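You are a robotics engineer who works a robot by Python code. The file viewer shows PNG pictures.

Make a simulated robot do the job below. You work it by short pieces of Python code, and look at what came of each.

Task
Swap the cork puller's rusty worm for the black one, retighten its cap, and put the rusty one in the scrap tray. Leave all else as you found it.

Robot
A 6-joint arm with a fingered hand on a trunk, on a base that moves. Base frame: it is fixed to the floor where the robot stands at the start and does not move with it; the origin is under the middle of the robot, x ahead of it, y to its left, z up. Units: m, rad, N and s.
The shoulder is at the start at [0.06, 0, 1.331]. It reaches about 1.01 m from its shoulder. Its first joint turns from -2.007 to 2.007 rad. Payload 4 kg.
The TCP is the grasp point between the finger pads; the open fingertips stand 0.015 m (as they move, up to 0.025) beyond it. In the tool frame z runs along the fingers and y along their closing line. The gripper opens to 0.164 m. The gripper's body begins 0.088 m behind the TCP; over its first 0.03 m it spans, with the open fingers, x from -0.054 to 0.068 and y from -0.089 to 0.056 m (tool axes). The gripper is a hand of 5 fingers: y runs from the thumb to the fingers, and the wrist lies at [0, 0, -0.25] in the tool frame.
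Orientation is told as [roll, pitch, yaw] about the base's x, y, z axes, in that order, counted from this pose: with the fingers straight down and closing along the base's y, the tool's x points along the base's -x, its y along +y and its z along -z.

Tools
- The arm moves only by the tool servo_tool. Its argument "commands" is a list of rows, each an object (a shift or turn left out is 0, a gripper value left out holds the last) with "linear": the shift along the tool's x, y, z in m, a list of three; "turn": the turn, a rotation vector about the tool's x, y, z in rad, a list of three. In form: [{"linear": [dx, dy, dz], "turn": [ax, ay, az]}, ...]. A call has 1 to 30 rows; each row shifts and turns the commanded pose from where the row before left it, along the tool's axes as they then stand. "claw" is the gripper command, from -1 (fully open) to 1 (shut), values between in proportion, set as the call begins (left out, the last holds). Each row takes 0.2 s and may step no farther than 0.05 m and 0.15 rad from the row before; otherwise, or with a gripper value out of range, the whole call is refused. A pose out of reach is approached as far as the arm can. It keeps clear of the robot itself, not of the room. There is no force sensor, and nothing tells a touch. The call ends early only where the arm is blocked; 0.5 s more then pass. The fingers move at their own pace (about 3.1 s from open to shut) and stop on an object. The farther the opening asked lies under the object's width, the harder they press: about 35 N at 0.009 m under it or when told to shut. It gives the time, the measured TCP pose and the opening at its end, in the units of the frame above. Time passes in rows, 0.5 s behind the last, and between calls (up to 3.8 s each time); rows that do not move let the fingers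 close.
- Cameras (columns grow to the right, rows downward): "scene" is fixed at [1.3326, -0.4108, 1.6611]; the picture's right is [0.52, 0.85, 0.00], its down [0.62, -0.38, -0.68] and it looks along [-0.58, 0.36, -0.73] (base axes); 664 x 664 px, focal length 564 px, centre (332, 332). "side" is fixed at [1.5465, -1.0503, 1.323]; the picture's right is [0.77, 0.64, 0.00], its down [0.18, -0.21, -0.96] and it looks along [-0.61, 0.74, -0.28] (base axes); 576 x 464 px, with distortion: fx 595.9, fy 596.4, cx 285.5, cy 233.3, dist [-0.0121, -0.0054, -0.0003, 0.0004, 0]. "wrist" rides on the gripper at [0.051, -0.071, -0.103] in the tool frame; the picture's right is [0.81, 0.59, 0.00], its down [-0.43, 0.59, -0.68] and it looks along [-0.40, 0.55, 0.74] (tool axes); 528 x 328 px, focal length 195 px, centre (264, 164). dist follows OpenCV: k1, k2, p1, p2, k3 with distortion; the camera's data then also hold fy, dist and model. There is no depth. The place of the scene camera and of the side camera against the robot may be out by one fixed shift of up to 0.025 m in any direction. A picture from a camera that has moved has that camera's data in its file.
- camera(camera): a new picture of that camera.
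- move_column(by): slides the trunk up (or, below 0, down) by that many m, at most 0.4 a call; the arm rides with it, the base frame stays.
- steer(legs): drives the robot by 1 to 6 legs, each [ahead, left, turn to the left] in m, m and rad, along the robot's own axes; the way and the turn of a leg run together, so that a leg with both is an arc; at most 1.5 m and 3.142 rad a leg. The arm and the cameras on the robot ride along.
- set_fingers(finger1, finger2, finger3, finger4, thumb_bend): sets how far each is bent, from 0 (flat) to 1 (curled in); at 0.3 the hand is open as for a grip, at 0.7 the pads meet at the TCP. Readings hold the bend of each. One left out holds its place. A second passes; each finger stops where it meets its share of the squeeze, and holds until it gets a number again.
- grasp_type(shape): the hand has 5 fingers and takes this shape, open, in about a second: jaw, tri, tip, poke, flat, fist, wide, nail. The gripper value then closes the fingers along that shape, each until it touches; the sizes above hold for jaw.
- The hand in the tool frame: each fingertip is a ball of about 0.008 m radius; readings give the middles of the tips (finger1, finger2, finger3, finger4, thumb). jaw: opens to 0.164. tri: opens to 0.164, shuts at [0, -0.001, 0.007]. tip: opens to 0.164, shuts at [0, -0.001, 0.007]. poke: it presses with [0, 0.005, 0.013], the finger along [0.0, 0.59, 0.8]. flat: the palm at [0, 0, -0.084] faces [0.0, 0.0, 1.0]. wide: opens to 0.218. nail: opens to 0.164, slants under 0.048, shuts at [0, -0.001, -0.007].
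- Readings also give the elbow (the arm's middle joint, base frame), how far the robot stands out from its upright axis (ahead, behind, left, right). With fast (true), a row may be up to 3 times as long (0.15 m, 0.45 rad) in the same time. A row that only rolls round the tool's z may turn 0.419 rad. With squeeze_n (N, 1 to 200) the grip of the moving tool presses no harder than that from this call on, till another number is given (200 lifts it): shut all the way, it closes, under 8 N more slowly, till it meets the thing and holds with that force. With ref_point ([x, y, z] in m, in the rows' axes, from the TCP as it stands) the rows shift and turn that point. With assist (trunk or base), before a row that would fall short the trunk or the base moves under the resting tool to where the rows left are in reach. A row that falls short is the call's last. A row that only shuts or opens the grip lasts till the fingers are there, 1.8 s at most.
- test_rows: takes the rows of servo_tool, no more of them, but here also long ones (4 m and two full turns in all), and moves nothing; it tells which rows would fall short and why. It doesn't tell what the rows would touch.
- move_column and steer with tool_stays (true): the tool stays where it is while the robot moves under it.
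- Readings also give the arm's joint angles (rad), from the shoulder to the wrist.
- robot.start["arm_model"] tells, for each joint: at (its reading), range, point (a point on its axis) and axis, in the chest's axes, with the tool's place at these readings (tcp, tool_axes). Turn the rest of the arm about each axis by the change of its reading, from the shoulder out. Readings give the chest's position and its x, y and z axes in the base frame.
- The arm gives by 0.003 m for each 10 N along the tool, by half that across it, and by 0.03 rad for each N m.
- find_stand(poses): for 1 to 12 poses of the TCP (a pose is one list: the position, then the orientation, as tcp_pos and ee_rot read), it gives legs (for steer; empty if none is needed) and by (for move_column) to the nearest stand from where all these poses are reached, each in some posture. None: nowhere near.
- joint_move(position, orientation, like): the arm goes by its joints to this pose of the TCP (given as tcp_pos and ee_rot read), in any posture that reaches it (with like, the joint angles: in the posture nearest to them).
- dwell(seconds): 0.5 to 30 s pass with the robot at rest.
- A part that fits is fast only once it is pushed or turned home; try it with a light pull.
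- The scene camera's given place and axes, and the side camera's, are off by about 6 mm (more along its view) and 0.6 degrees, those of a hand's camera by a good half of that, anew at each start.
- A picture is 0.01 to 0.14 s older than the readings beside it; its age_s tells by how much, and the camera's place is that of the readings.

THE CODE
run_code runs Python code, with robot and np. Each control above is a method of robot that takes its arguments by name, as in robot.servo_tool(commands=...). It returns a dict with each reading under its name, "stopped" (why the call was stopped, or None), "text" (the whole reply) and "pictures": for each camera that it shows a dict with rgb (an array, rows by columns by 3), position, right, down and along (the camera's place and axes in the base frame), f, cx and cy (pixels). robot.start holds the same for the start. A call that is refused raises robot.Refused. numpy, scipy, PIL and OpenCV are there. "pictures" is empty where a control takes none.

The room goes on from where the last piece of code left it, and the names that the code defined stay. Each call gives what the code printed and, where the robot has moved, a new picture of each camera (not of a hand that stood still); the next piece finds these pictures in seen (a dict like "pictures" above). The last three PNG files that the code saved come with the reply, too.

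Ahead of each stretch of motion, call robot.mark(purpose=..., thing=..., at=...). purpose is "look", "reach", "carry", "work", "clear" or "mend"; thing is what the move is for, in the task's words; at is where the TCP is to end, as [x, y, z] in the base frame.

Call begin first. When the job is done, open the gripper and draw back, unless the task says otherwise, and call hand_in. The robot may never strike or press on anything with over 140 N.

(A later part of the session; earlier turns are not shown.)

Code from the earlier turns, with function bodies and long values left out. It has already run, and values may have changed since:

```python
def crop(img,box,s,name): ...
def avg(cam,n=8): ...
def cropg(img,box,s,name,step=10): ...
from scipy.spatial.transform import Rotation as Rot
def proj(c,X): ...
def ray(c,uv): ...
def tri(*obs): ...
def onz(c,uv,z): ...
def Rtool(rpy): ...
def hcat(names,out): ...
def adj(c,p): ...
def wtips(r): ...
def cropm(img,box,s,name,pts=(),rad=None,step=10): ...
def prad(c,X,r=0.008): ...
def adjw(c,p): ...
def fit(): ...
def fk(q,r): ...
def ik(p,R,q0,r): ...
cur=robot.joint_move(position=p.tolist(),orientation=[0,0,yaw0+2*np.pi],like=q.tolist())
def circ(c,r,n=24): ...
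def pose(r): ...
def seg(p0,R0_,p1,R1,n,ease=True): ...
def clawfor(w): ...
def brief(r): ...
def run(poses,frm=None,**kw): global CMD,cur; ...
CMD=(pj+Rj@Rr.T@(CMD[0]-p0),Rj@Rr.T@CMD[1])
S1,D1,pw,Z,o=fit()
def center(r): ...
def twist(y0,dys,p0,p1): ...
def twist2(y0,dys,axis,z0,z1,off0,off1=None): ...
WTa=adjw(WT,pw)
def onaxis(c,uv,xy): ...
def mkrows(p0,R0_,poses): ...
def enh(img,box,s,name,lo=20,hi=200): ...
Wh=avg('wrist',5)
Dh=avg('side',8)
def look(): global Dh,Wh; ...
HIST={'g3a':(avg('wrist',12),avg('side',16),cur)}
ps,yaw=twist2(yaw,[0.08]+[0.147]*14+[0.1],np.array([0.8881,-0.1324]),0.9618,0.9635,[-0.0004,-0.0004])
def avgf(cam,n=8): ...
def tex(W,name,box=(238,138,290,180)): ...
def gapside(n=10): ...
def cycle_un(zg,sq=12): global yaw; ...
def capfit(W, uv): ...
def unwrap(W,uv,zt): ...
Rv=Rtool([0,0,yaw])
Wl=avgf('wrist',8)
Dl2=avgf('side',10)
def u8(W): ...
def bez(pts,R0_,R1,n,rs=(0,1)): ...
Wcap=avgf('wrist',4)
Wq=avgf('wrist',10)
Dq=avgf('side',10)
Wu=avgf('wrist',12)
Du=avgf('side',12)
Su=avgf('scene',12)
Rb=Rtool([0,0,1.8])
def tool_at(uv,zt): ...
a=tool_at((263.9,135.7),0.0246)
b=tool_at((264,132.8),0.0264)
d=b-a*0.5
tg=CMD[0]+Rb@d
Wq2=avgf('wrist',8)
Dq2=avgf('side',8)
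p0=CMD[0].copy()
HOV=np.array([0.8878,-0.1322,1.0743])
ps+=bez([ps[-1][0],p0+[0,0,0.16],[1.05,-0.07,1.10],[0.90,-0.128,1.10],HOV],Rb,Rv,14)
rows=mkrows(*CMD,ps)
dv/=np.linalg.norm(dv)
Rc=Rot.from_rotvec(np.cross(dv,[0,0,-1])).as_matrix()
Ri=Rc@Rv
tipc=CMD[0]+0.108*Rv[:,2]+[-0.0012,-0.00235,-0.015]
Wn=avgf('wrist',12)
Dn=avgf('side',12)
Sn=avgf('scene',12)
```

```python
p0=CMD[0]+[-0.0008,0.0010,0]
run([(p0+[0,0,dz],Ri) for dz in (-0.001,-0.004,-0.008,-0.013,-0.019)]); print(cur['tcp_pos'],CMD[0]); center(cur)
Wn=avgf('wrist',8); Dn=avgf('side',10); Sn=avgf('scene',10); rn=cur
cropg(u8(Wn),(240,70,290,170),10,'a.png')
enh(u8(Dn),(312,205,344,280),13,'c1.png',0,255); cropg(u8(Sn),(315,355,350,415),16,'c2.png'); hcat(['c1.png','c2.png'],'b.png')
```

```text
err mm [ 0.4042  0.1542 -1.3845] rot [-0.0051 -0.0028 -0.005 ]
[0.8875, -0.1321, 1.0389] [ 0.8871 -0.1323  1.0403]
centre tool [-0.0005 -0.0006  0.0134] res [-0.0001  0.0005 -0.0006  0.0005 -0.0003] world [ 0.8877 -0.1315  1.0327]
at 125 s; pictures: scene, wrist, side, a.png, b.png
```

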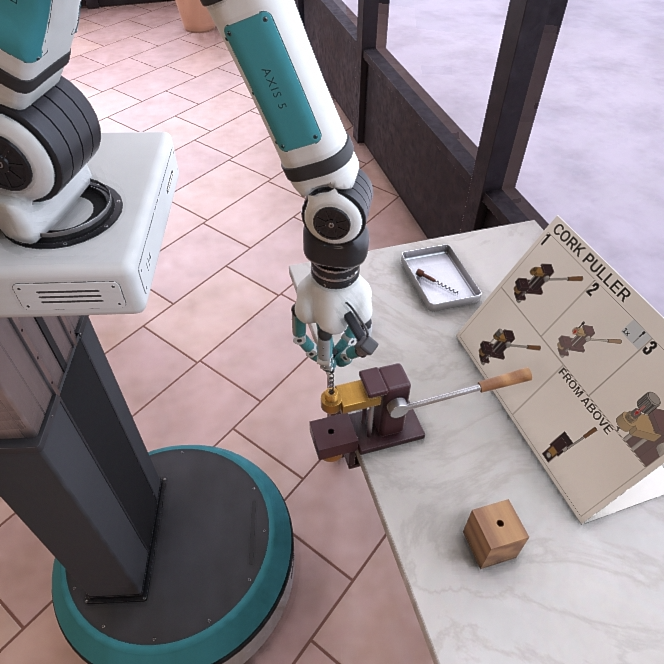

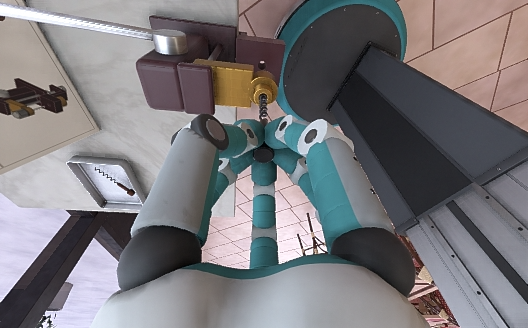

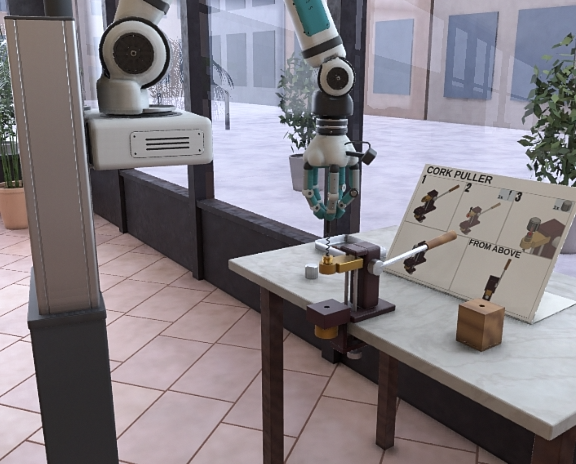

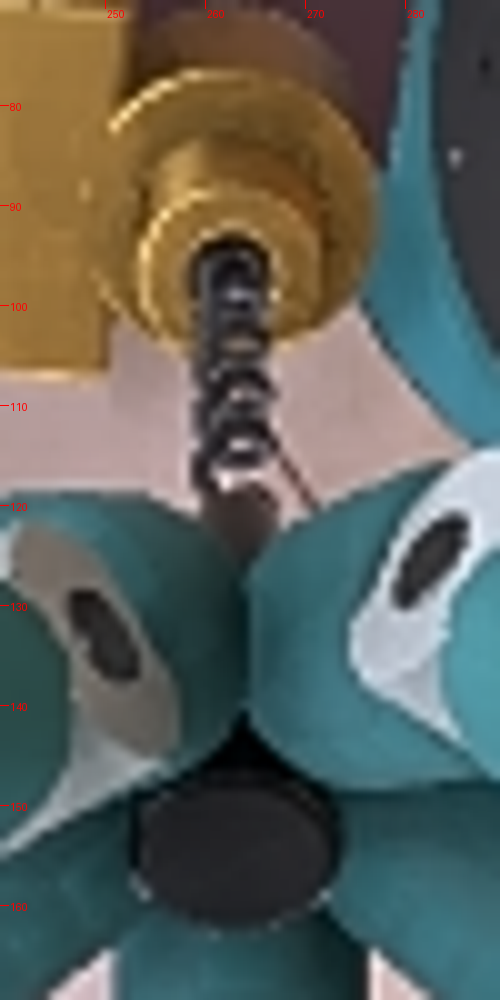

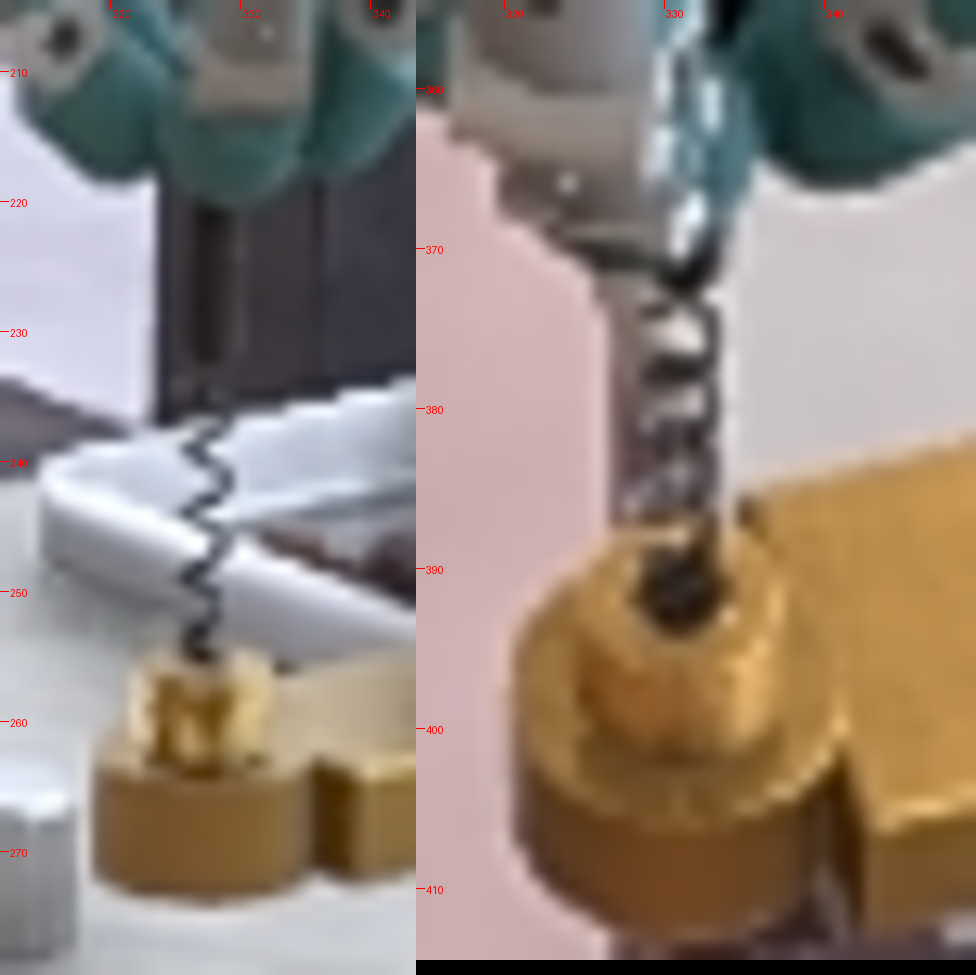

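```python
p0=CMD[0].copy(); p1=np.array([0.8879,-0.1328,0.9578])
ps=[(p0+(p1-p0)*s,Ri) for s in (0.05,0.15,0.28,0.42,0.56,0.69,0.80,0.89,0.95,0.985,1.0)]
run(ps); brief(cur); center(cur)
Wn=avgf('wrist',8); Dn=avgf('side',10)
cropg(u8(Wq),(235,75,295,175),8,'c1.png'); cropg(u8(Wn),(235,75,295,175),8,'c2.png'); hcat(['c1.png','c2.png'],'a.png')
cropg(u8(Dq),(305,235,350,315),12,'c1.png'); cropg(u8(Dn),(305,235,350,315),12,'c2.png'); hcat(['c1.png','c2.png'],'b.png')
```

```text
err mm [ 1.1 -0.6 -1.7] rot [-0.0051 -0.0028 -0.005 ]
time 126.9
stopped None
tcp_pos [0.889, -0.1334, 0.9561]
ee_rot [0.016, 0.011, 2.04]
gripper_width 0.0147
bend [0.68, 0.68, 0.68, 0.67, 0.66]
fingertips [[0.0123, -0.004, 0.0065], [0.0082, 0.0102, 0.0063], [-0.0073, 0.0102, 0.0062], [-0.0136, -0.0043, 0.0058], [0.0009, -0.0136, 0.0062]]
joint angles [0.248, 0.616, 0.0, 2.332, -0.019, 0.211, -2.773]
chest position [0.6217, -0.438, 1.3303]
EXTRA joints allow a turn about the tool's z of [5.76, -0.175]
centre tool [-0.0004 -0.0005  0.0133] res [-0.0002  0.0004 -0.0005  0.0004 -0.0002] world [ 0.8892 -0.1329  0.9499]
at 127 s; pictures: scene, wrist, side, a.png, b.png
```

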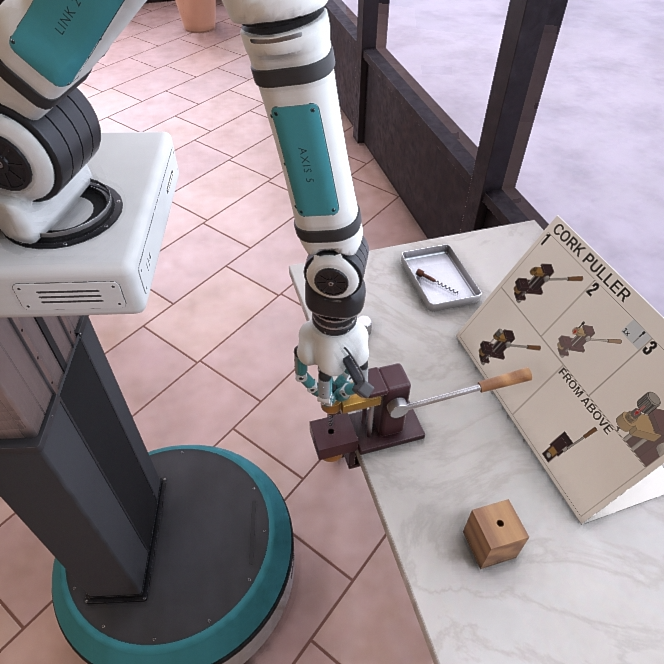

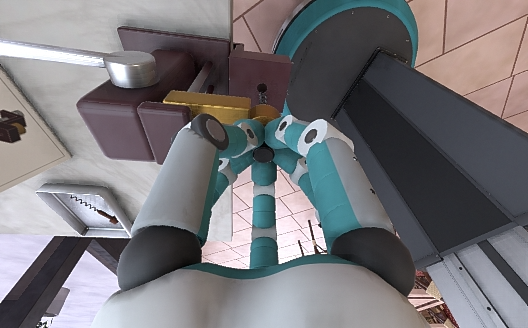

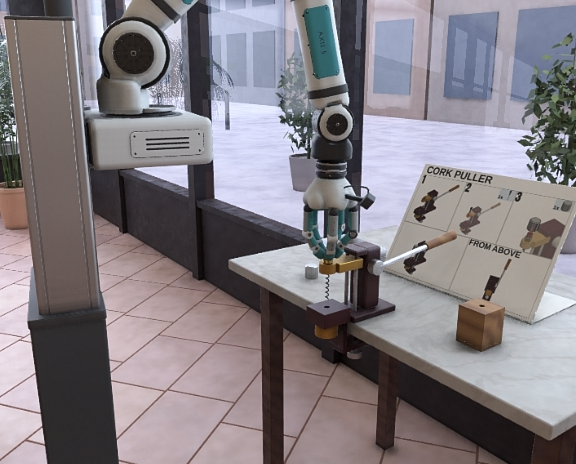

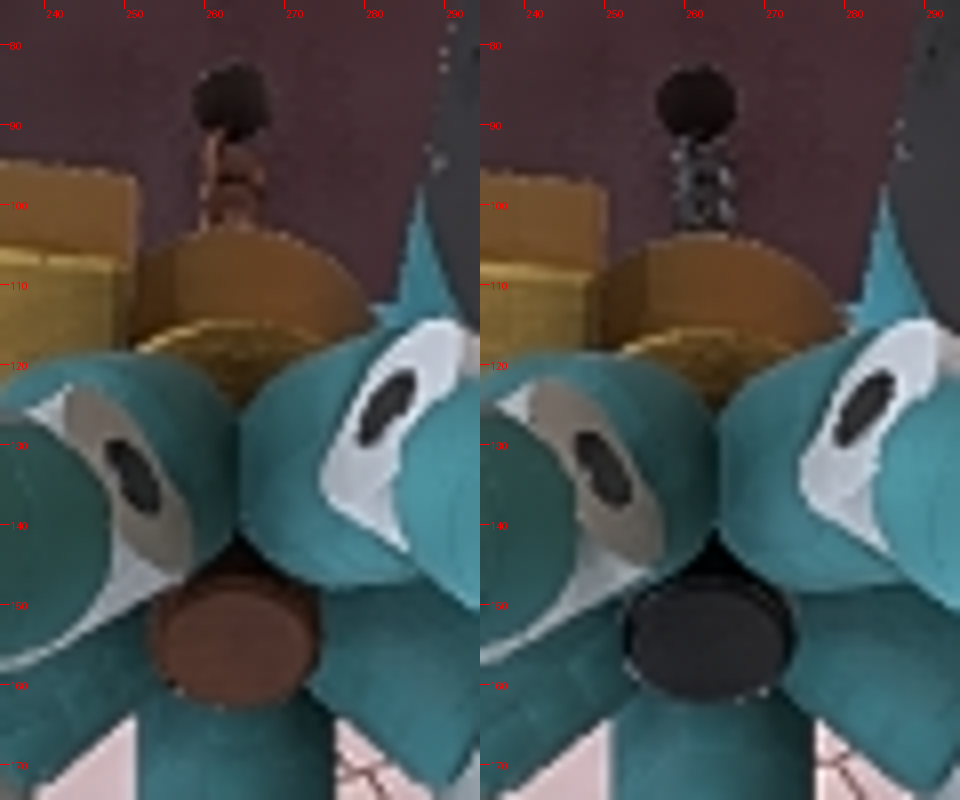

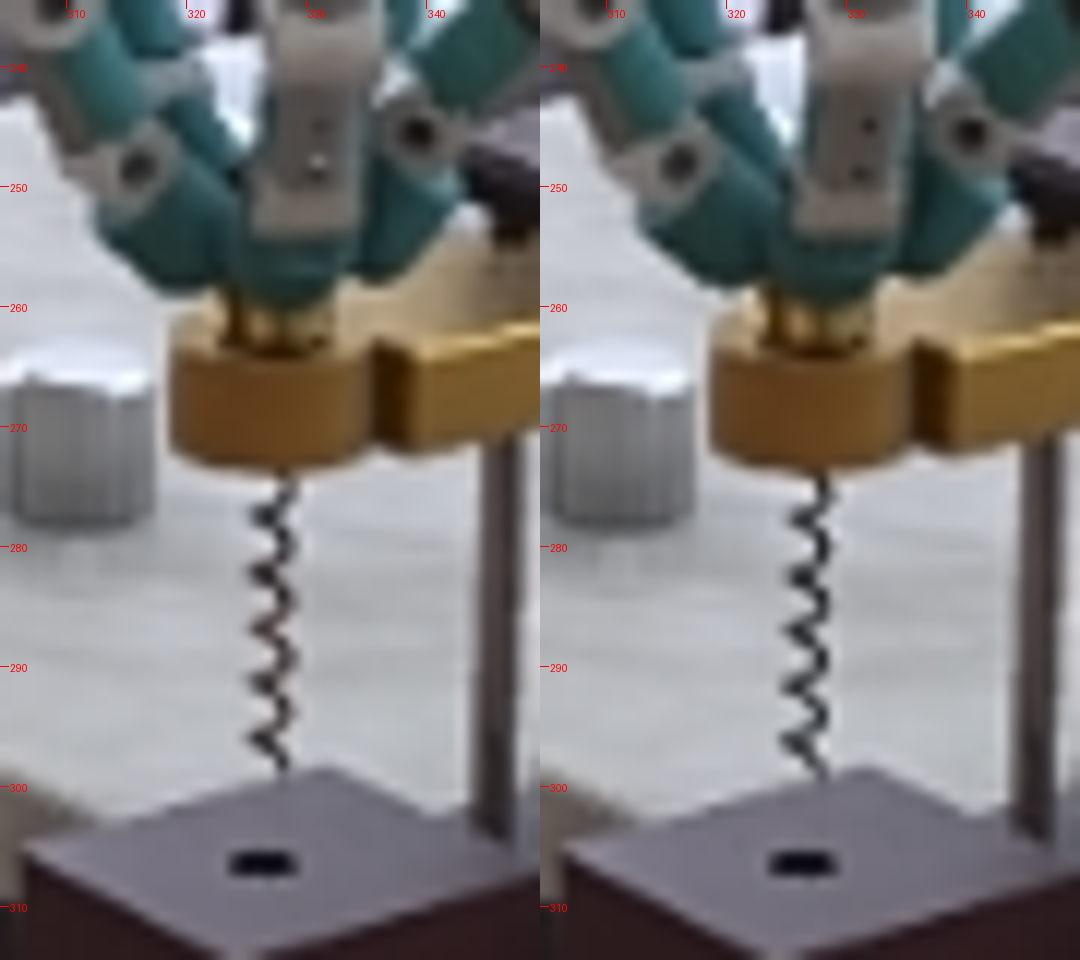

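```python
robot.mark(purpose='clear',thing="black worm",at=[0.888,-0.133,0.985])
p0=CMD[0].copy()
run([CMD,CMD,(p0+[0,0,0.004],Ri),(p0+[0,0,0.014],Rv),(p0+[0,0,0.028],Rv)],claw=clawfor(0.034))
Wr2=avgf('wrist',5); Dr2=avgf('side',6)
robot.mark(purpose='reach',thing="cork puller's cap",at=[0.70,0.06,0.823])
ps=bez([CMD[0],[0.86,-0.11,1.03],[0.70,0.06,1.03],[0.70,0.06,0.92],[0.70,0.06,0.858]],Rv,Rv,14)
run(ps,claw=clawfor(0.046)); brief(cur)
Wcap2=avgf('wrist',4)
cropg(u8(Wcap),(225,85,305,185),7,'c1.png'); cropg(u8(Wcap2),(225,85,305,185),7,'c2.png'); hcat(['c1.png','c2.png'],'a.png')
Dz=avgf('side',10)
cropg(u8(Dl2),(305,240,350,315),12,'c1.png'); cropg(u8(Dz),(305,240,350,315),12,'c2.png'); hcat(['c1.png','c2.png'],'b.png')
```

```text
err mm [ 0.6  0.4 -1.2] rot [-0.0013  0.0004 -0.006 ]
err mm [ 2.1 -1.  -2.8] rot [-0.0027  0.0009 -0.006 ]
time 132.5
stopped None
tcp_pos [0.7021, 0.059, 0.8552]
ee_rot [0.002, 0.002, 2.039]
gripper_width 0.0462
bend [0.59, 0.59, 0.59, 0.59, 0.59]
fingertips [[0.029, -0.0095, 0.0057], [0.0178, 0.0251, 0.0076], [-0.0181, 0.0247, 0.0063], [-0.0291, -0.0101, 0.0062], [0.0007, -0.0314, 0.0066]]
joint angles [-0.393, 0.993, 0.0, 1.913, 0.0, 0.236, -2.152]
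chest position [0.6214, -0.4373, 1.3305]
EXTRA joints allow a turn about the tool's z of [5.061, -0.873]
at 132 s; pictures: scene, wrist, side, a.png, b.png
```

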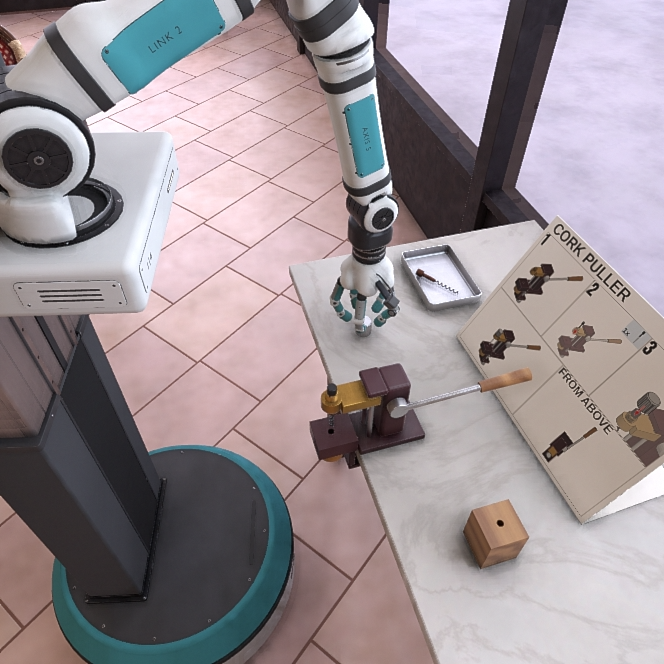

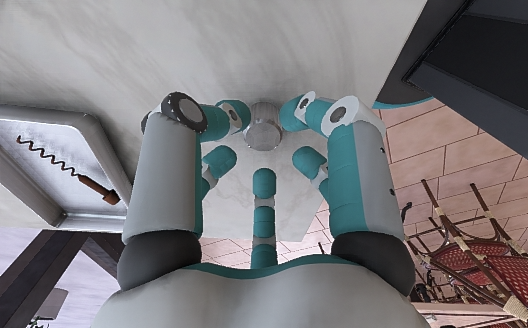

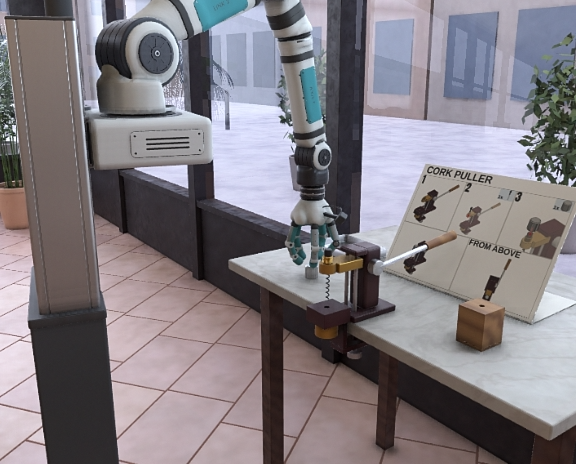

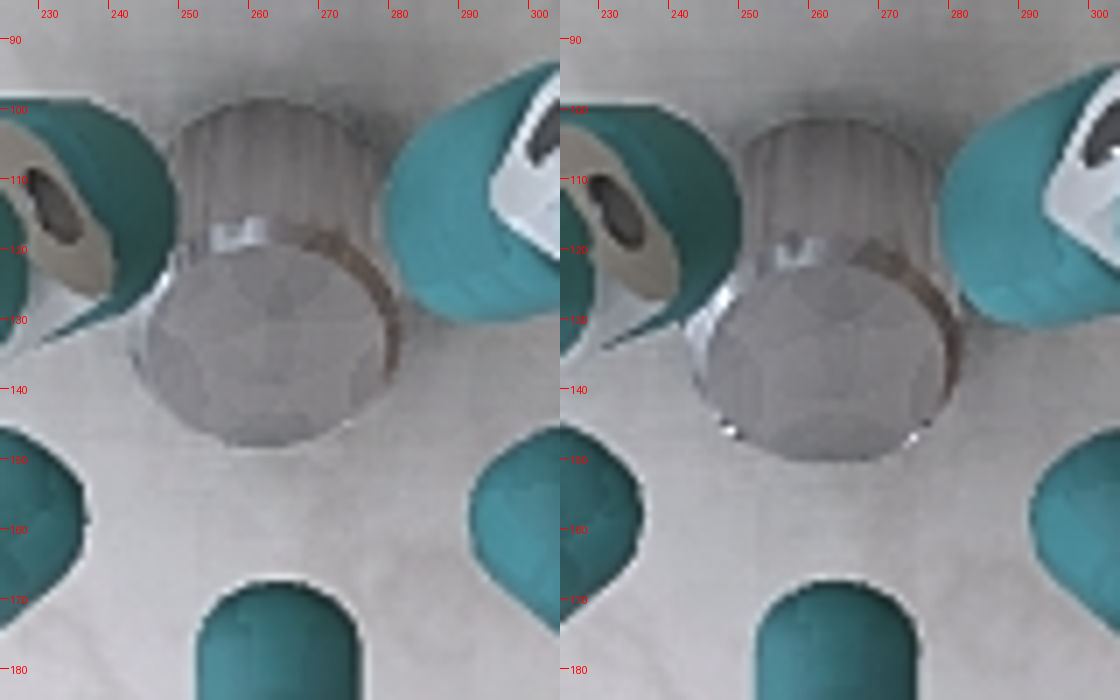

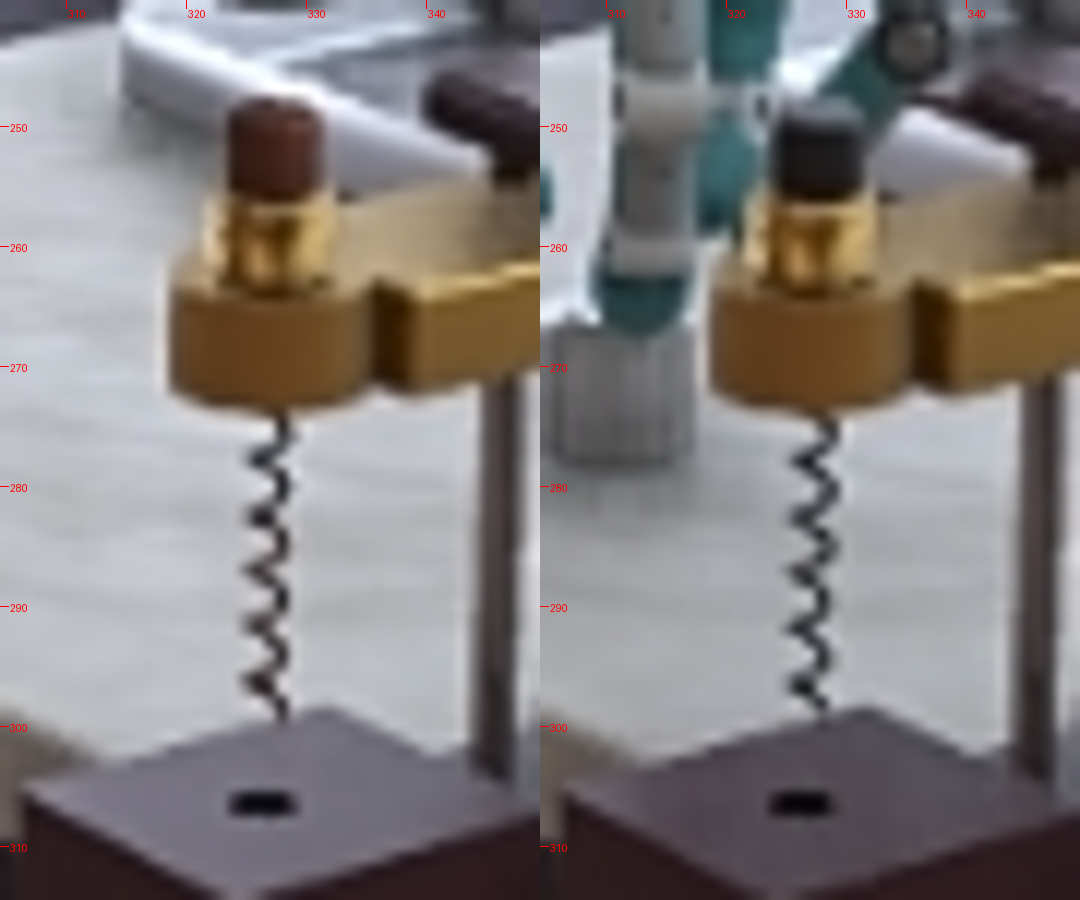

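```python
run(seg(*CMD,np.array([0.6988,0.0612,0.8238]),Rv,5)); print(cur['tcp_pos'])
run([CMD],claw=1,squeeze_n=12); brief(cur); center(cur)
Wc3=avgf('wrist',4)
robot.mark(purpose='carry',thing="cork puller's cap",at=[0.8881,-0.1324,0.961])
ps=bez([CMD[0],CMD[0]+[0,0,0.1],[0.70,0.06,1.02],[0.80,-0.05,1.05],[0.8881,-0.1324,1.05],[0.8878,-0.1322,0.990]],Rv,Rv,17)
for p,R in ps[-8:]: print(p)
run(ps); brief(cur); center(cur)
Wm=avgf('wrist',8); Dm=avgf('side',10); Sm=avgf('scene',10)
cropg(u8(Wl),(230,75,300,185),8,'c1.png'); cropg(u8(Wm),(230,75,300,185),8,'c2.png'); hcat(['c1.png','c2.png'],'a.png')
cropg(u8(Dm),(305,220,350,280),13,'c1.png'); cropg(u8(Sm),(310,360,355,420),13,'c2.png'); hcat(['c1.png','c2.png'],'b.png')
```

```text
err mm [ 2.1  0.2 -2.1] rot [-0.0027  0.0009 -0.006 ]
[0.7009, 0.0614, 0.8217]
err mm [ 2.5  0.2 -2.4] rot [-0.0027  0.0009 -0.006 ]
time 135.7
stopped None
tcp_pos [0.7013, 0.0614, 0.8214]
ee_rot [0.002, 0.002, 2.039]
gripper_width 0.0284
bend [0.64, 0.64, 0.64, 0.64, 0.63]
fingertips [[0.0196, -0.0074, 0.0057], [0.0121, 0.0159, 0.006], [-0.011, 0.0163, 0.0068], [-0.0201, -0.0074, 0.0058], [0.0002, -0.0221, 0.0058]]
joint angles [-0.394, 1.086, 0.0, 1.854, 0.002, 0.204, -2.15]
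chest position [0.6215, -0.4372, 1.3305]
EXTRA joints allow a turn about the tool's z of [5.061, -0.873]
centre tool [-0.0001 -0.0012  0.0208] res [-0.0002  0.0002 -0.0002  0.0001  0.    ] world [0.7023 0.0621 0.8154]
[ 0.7907 -0.0355  1.024 ]
[ 0.8142 -0.0594  1.0303]
[ 0.8364 -0.0818  1.0318]
[ 0.8562 -0.1014  1.0288]
[ 0.8723 -0.1172  1.0214]
[ 0.8829 -0.1275  1.0099]
[ 0.8872 -0.1316  0.9978]
[ 0.8878 -0.1322  0.99  ]
err mm [ 0.5  0.4 -1.4] rot [-0.0018  0.0013 -0.006 ]
time 139.6
stopped None
tcp_pos [0.8883, -0.1318, 0.9886]
ee_rot [0.002, 0.001, 2.039]
gripper_width 0.0276
bend [0.64, 0.64, 0.64, 0.64, 0.63]
fingertips [[0.0195, -0.0062, 0.0057], [0.0121, 0.0159, 0.006], [-0.011, 0.0163, 0.0068], [-0.0192, -0.0068, 0.0064], [0.0001, -0.0207, 0.005]]
joint angles [0.244, 0.508, 0.0, 2.372, -0.003, 0.264, -2.786]
chest position [0.6228, -0.4384, 1.3315]
EXTRA joints allow a turn about the tool's z of [5.76, -0.175]
centre tool [ 0.0001 -0.0005  0.0202] res [-0.      0.0001 -0.0001  0.0001 -0.    ] world [ 0.8888 -0.1317  0.9826]
at 140 s; pictures: scene, wrist, side, a.png, b.png
```

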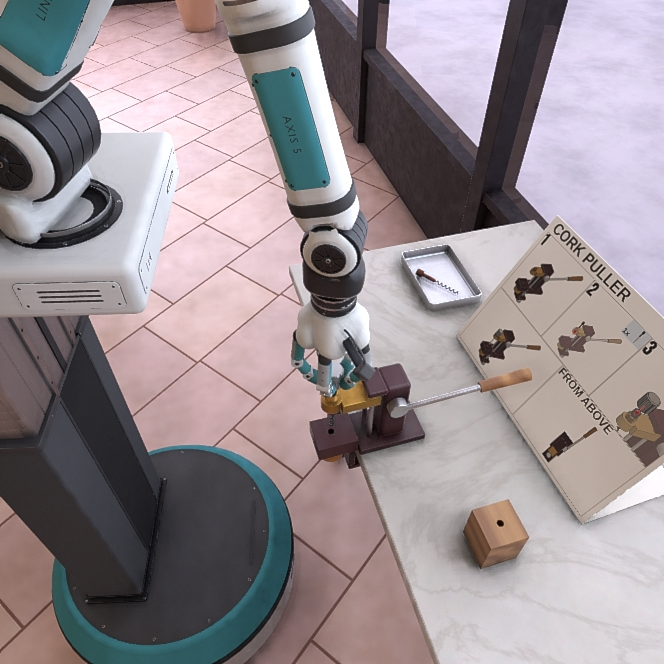

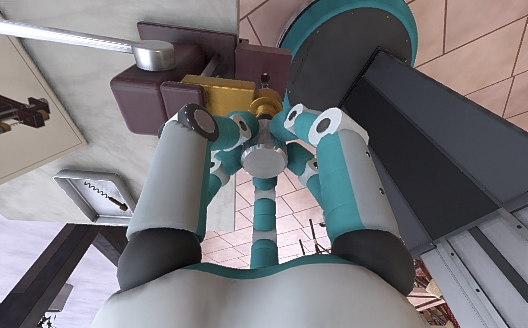

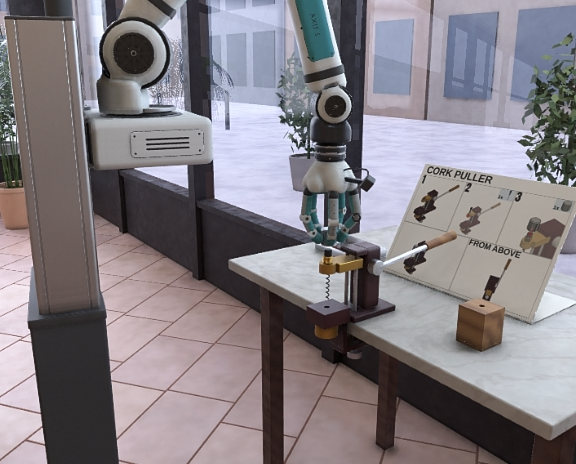

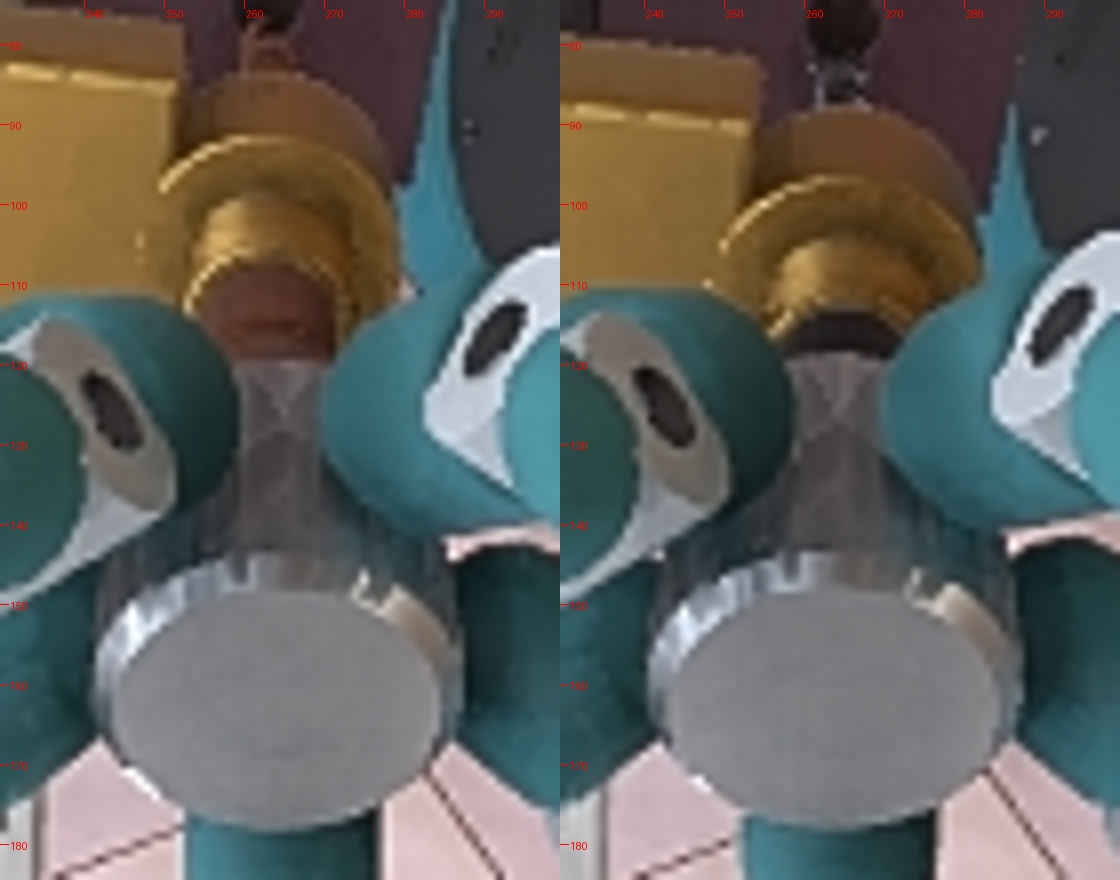

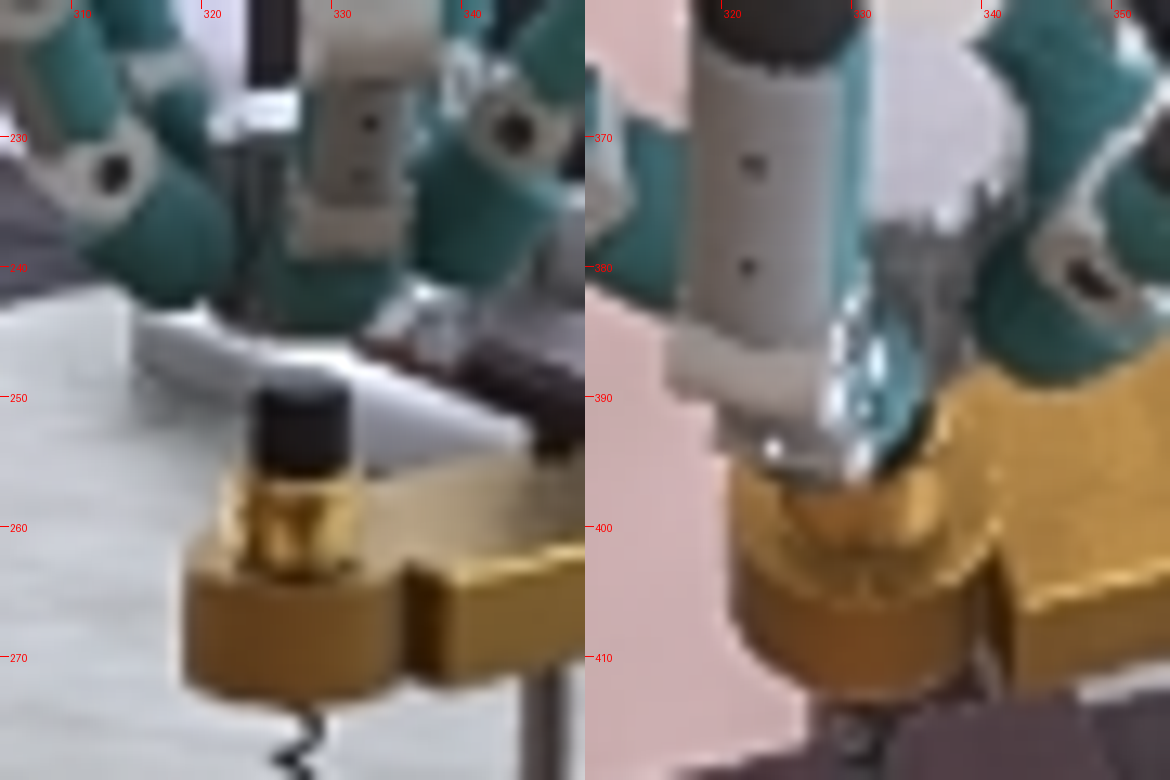

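```python
p1=np.array([0.8875,-0.1334,0])
run([(p1+[0,0,z],Rv) for z in (0.986,0.979,0.972,0.966,0.962,0.9598)]); brief(cur); center(cur)
def look2():
    global Wh,Dh
    Wh=avgf('wrist',6); Dh=avgf('side',10)
    cropg(u8(Wh),(225,95,305,190),7,'c1.png'); cropg(u8(Dh),(300,225,360,305),9,'c2.png'); hcat(['c1.png','c2.png'],'b.png')
    print(Dh['rgb'][256:269,324:332].astype(float).mean(1).round(0).T)
look2()
cropg(u8(HIST['g4'][0]),(235,95,295,185),9,'c1.png'); cropg(u8(Wh),(235,95,295,185),9,'c2.png'); hcat(['c1.png','c2.png'],'a.png')
```

```text
err mm [-0.5  0.2 -1.2] rot [-0.0018  0.0013 -0.006 ]
time 141.0
stopped None
tcp_pos [0.887, -0.1332, 0.9586]
ee_rot [0.002, 0.001, 2.039]
gripper_width 0.0275
bend [0.64, 0.64, 0.64, 0.64, 0.63]
fingertips [[0.0195, -0.0062, 0.0057], [0.0108, 0.0156, 0.0068], [-0.011, 0.0163, 0.0068], [-0.0189, -0.0063, 0.0061], [0.0001, -0.0207, 0.005]]
joint angles [0.248, 0.606, 0.0, 2.349, -0.003, 0.188, -2.789]
chest position [0.622, -0.4373, 1.3305]
EXTRA joints allow a turn about the tool's z of [5.76, -0.175]
centre tool [ 0.0001 -0.0008  0.02  ] res [ 0.0002 -0.0004  0.0004 -0.0002 -0.    ] world [ 0.8877 -0.1329  0.9525]
[[42. 39. 42. 44. 50. 57. 66. 58. 67. 97. 96. 98. 98.]
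 [59. 60. 62. 60. 57. 53. 52. 39. 45. 69. 64. 64. 65.]
 [59. 60. 62. 60. 54. 42. 33. 16. 19. 38. 30. 29. 28.]]
at 141 s; pictures: scene, wrist, side, b.png, a.png
```

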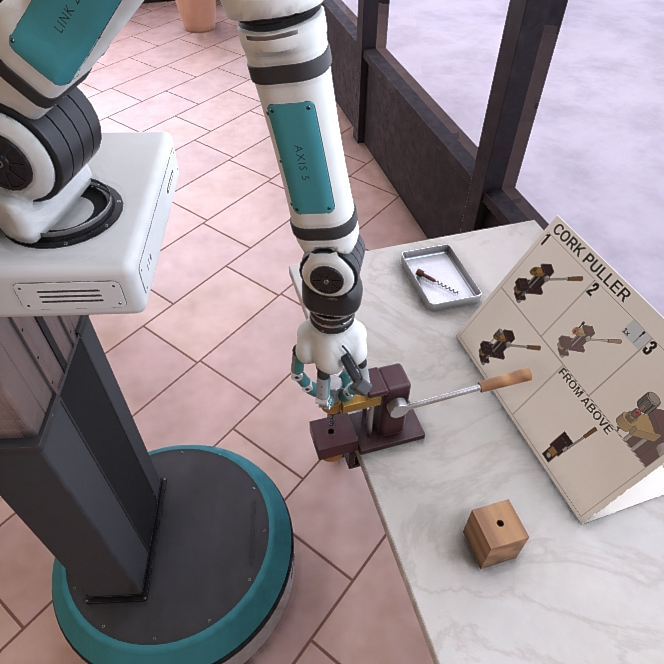

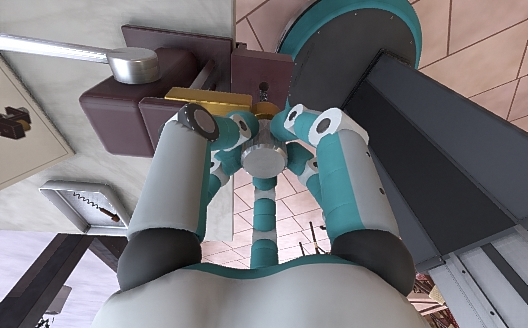

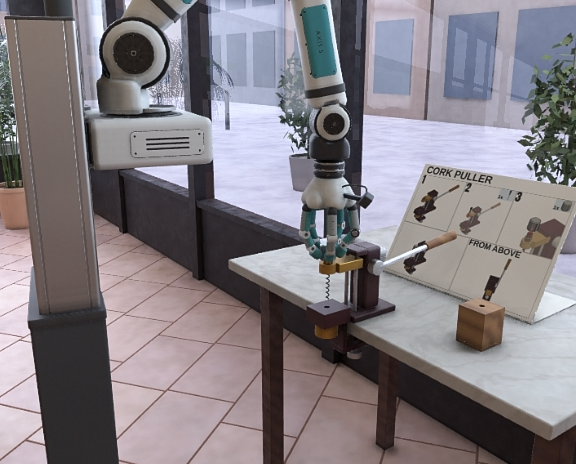

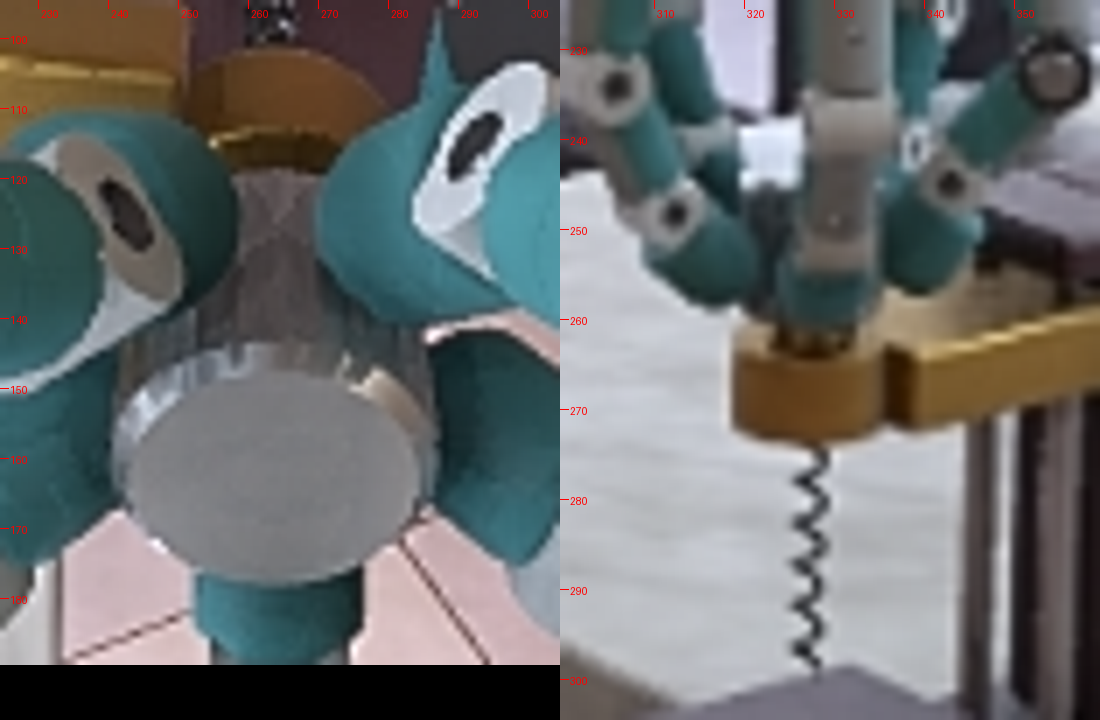

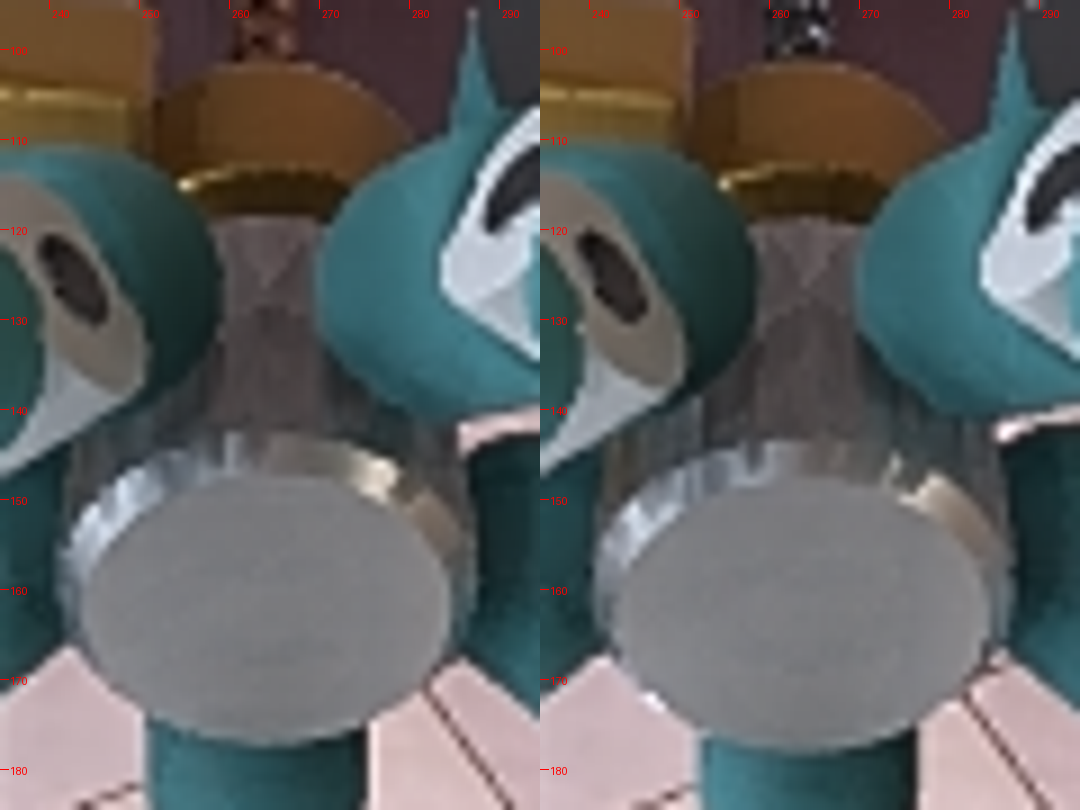

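```python
AX=np.array([0.8880,-0.1326])
robot.mark(purpose='work',thing="cork puller's cap",at=[0.888,-0.1326,0.957])
def turn_cw(z0,press=0.0015,drop=0.0011):
    global yaw
    y=yaw; ps=[]
    y-=0.05; ps.append((np.r_[(AX+CMD[0][:2])/2,z0-press*0.6],Rtool([0,0,y])))
    y-=0.14; ps.append((np.r_[AX,z0-press],Rtool([0,0,y])))
    for k in range(2):
        pp=ps[-1][0]
        for i in range(9): y-=0.28; ps.append((pp,Rtool([0,0,y])))
        y-=0.145; ps.append((np.r_[AX,pp[2]-drop/2],Rtool([0,0,y])))
    y-=0.105; ps.append((ps[-1][0],Rtool([0,0,y]))); yaw=y
    run(ps); brief(cur); center(cur); print(yaw)
turn_cw(0.9598)
look2()
```

```text
err mm [-0.7  0.8 -0.1] rot [-0.0068  0.0021 -0.0082]
time 146.1
stopped None
tcp_pos [0.8873, -0.1318, 0.9571]
ee_rot [0.007, 0.001, 2.695]
gripper_width 0.0286
bend [0.64, 0.64, 0.65, 0.64, 0.63]
fingertips [[0.0195, -0.0062, 0.0057], [0.0108, 0.0156, 0.0068], [-0.011, 0.0163, 0.0068], [-0.0189, -0.0063, 0.0061], [-0.0005, -0.0217, 0.0052]]
joint angles [0.246, 0.614, 0.0, 2.342, -0.01, 0.188, 2.848]
chest position [0.6225, -0.4377, 1.331]
EXTRA joints allow a turn about the tool's z of [0.175, -5.76]
centre tool [ 0.0001 -0.0012  0.0202] res [-0.0001 -0.0003  0.0005 -0.0005  0.0004] world [ 0.8878 -0.1308  0.951 ]
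-3.58
[[44. 47. 51. 55. 61. 74. 61. 54. 63. 93. 93. 95. 97.]
 [60. 62. 63. 63. 63. 70. 49. 37. 41. 66. 62. 62. 64.]
 [63. 64. 65. 65. 64. 66. 38. 19. 17. 36. 28. 27. 29.]]
at 146 s; pictures: scene, wrist, side, b.png
```

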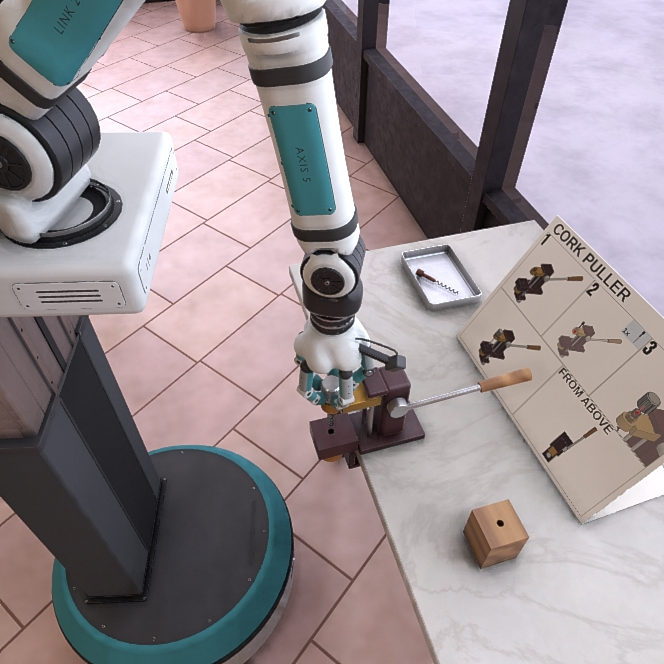

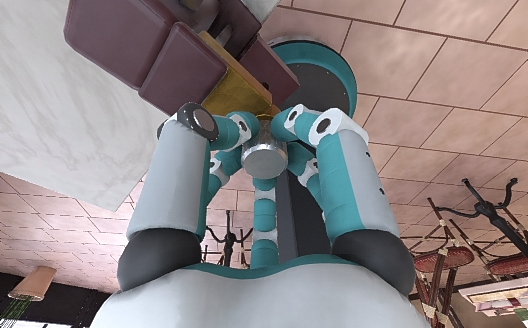

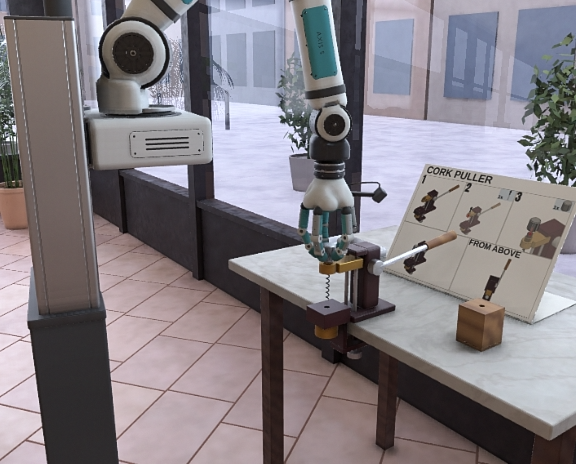

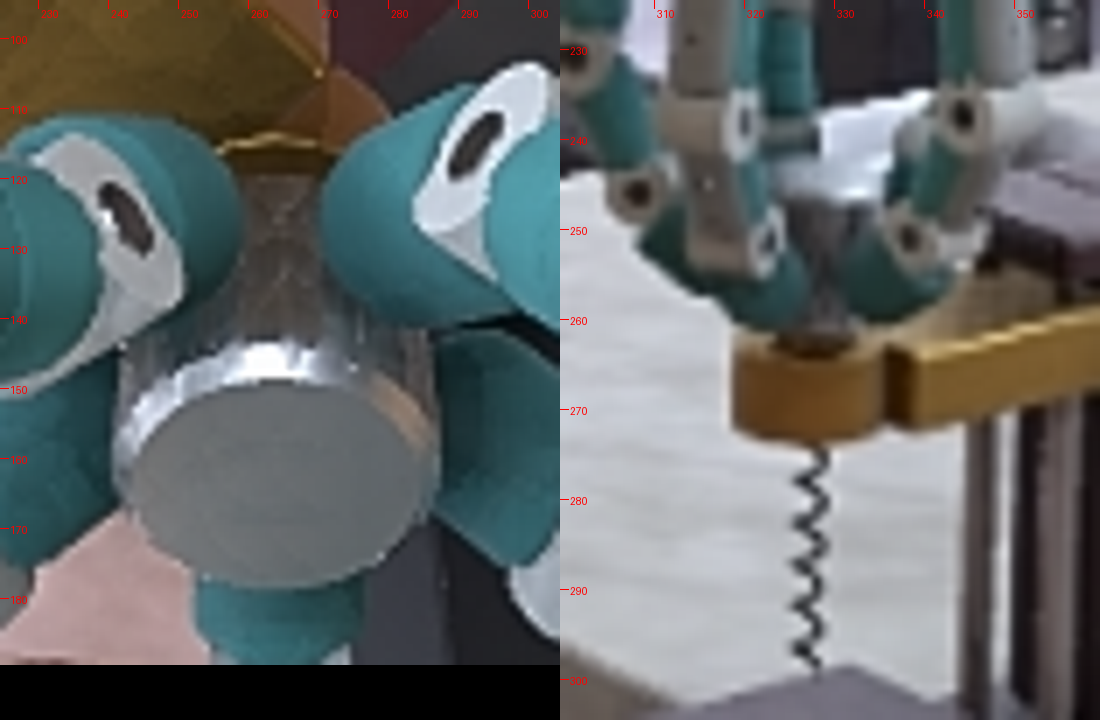

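```python
def regrip_cw(zg,sq=12,y1=2.045):
    global yaw
    p0=CMD[0].copy(); p1=np.r_[AX,zg+0.001]
    ps=[(p0+[0,0,0.0008],CMD[1])]; y=yaw+0.05; ps.append((p1,Rtool([0,0,y])))
    span=y1-0.17-y; n=int(np.ceil(span/0.41-1e-9))
    w=np.ones(n+1); w[0]=w[-1]=0.55; w=w/w.sum()*span
    for d in w: y+=d; ps.append((p1,Rtool([0,0,y])))
    y+=0.12; ps.append((np.r_[AX,zg+0.0004],Rtool([0,0,y])))
    y+=0.05; ps.append((np.r_[AX,zg],Rtool([0,0,y]))); yaw=y
    run(ps,claw=clawfor(0.046))
    run([CMD],claw=1,squeeze_n=sq); center(cur); print('z at grip',cur['tcp_pos'])
robot.mark(purpose='work',thing="cork puller's cap",at=[0.888,-0.1326,0.956])
for zg in (0.9590,0.9580):
    regrip_cw(zg); turn_cw(zg,press=0.0007); print(gapside())
look2()
```

```text
err mm [ 1.7 -0.5 -3.9] rot [-0.0049  0.0009 -0.007 ]
err mm [ 1.9 -0.6 -3.9] rot [-0.0031 -0.0005 -0.009 ]
centre tool [-0.0005  0.0006  0.0207] res [-0.0001 -0.0001  0.0002 -0.0002  0.0002] world [ 0.8891 -0.133   0.9489]
z at grip [0.8899, -0.1332, 0.9551]
err mm [ 0.9 -0.4 -2. ] rot [-0.0004 -0.0009 -0.0102]
time 158.7
stopped None
tcp_pos [0.8889, -0.133, 0.9552]
ee_rot [0.0, 0.001, 2.693]
gripper_width 0.0242
bend [0.65, 0.64, 0.64, 0.64, 0.65]
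fingertips [[0.0191, -0.0058, 0.0059], [0.0116, 0.0165, 0.0059], [-0.0128, 0.0171, 0.006], [-0.0195, -0.0072, 0.0065], [0.0001, -0.0203, 0.0065]]
joint angles [0.248, 0.614, 0.0, 2.344, 0.007, 0.18, 2.829]
chest position [0.6222, -0.4382, 1.3303]
EXTRA joints allow a turn about the tool's z of [0.175, -5.76]
centre tool [-0.0006  0.0003  0.0205] res [ 0.0001 -0.0002  0.0003 -0.0002  0.0001] world [ 0.8882 -0.133   0.949 ]
-3.580000000000002
[69. 62. 63. 63. 67. 67. 71. 73. 26. 21. 37.]
err mm [-0.4  0.  -0.6] rot [-0.0013  0.0004 -0.002 ]
err mm [-0.6  0.  -1. ] rot [-0.0031 -0.0005 -0.004 ]
centre tool [-0.0006 -0.0012  0.0211] res [-0.0001  0.0002 -0.0002  0.0002 -0.0001] world [ 0.8882 -0.1316  0.9507]
z at grip [0.8874, -0.1326, 0.957]
err mm [ 0.   0.6 -2.2] rot [ 0.0022  0.0001 -0.0032]
time 170.4
stopped None
tcp_pos [0.888, -0.132, 0.954]
ee_rot [-0.002, -0.001, 2.7]
gripper_width 0.0261
bend [0.64, 0.64, 0.64, 0.64, 0.63]
fingertips [[0.0189, -0.0062, 0.0075], [0.0126, 0.0164, 0.0058], [-0.0118, 0.0163, 0.0061], [-0.0199, -0.0055, 0.007], [-0.0004, -0.0208, 0.0067]]
joint angles [0.25, 0.62, 0.0, 2.346, 0.021, 0.173, 2.808]
chest position [0.622, -0.4389, 1.3304]
EXTRA joints allow a turn about the tool's z of [0.175, -5.76]
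centre tool [-0.0002 -0.0001  0.0204] res [-0.0004  0.0005 -0.0003  0.      0.0002] world [ 0.8879 -0.1318  0.9474]
-3.5800000000000027
[69. 69. 67. 64. 66. 64. 61. 69. 52. 21. 36.]
[[49. 46. 45. 50. 53. 57. 74. 71. 58. 90. 92. 93. 94.]
 [66. 64. 61. 63. 62. 60. 71. 60. 39. 64. 62. 62. 62.]
 [69. 67. 64. 65. 64. 61. 69. 52. 21. 36. 29. 27. 27.]]
at 170 s; pictures: scene, wrist, side, b.png
```

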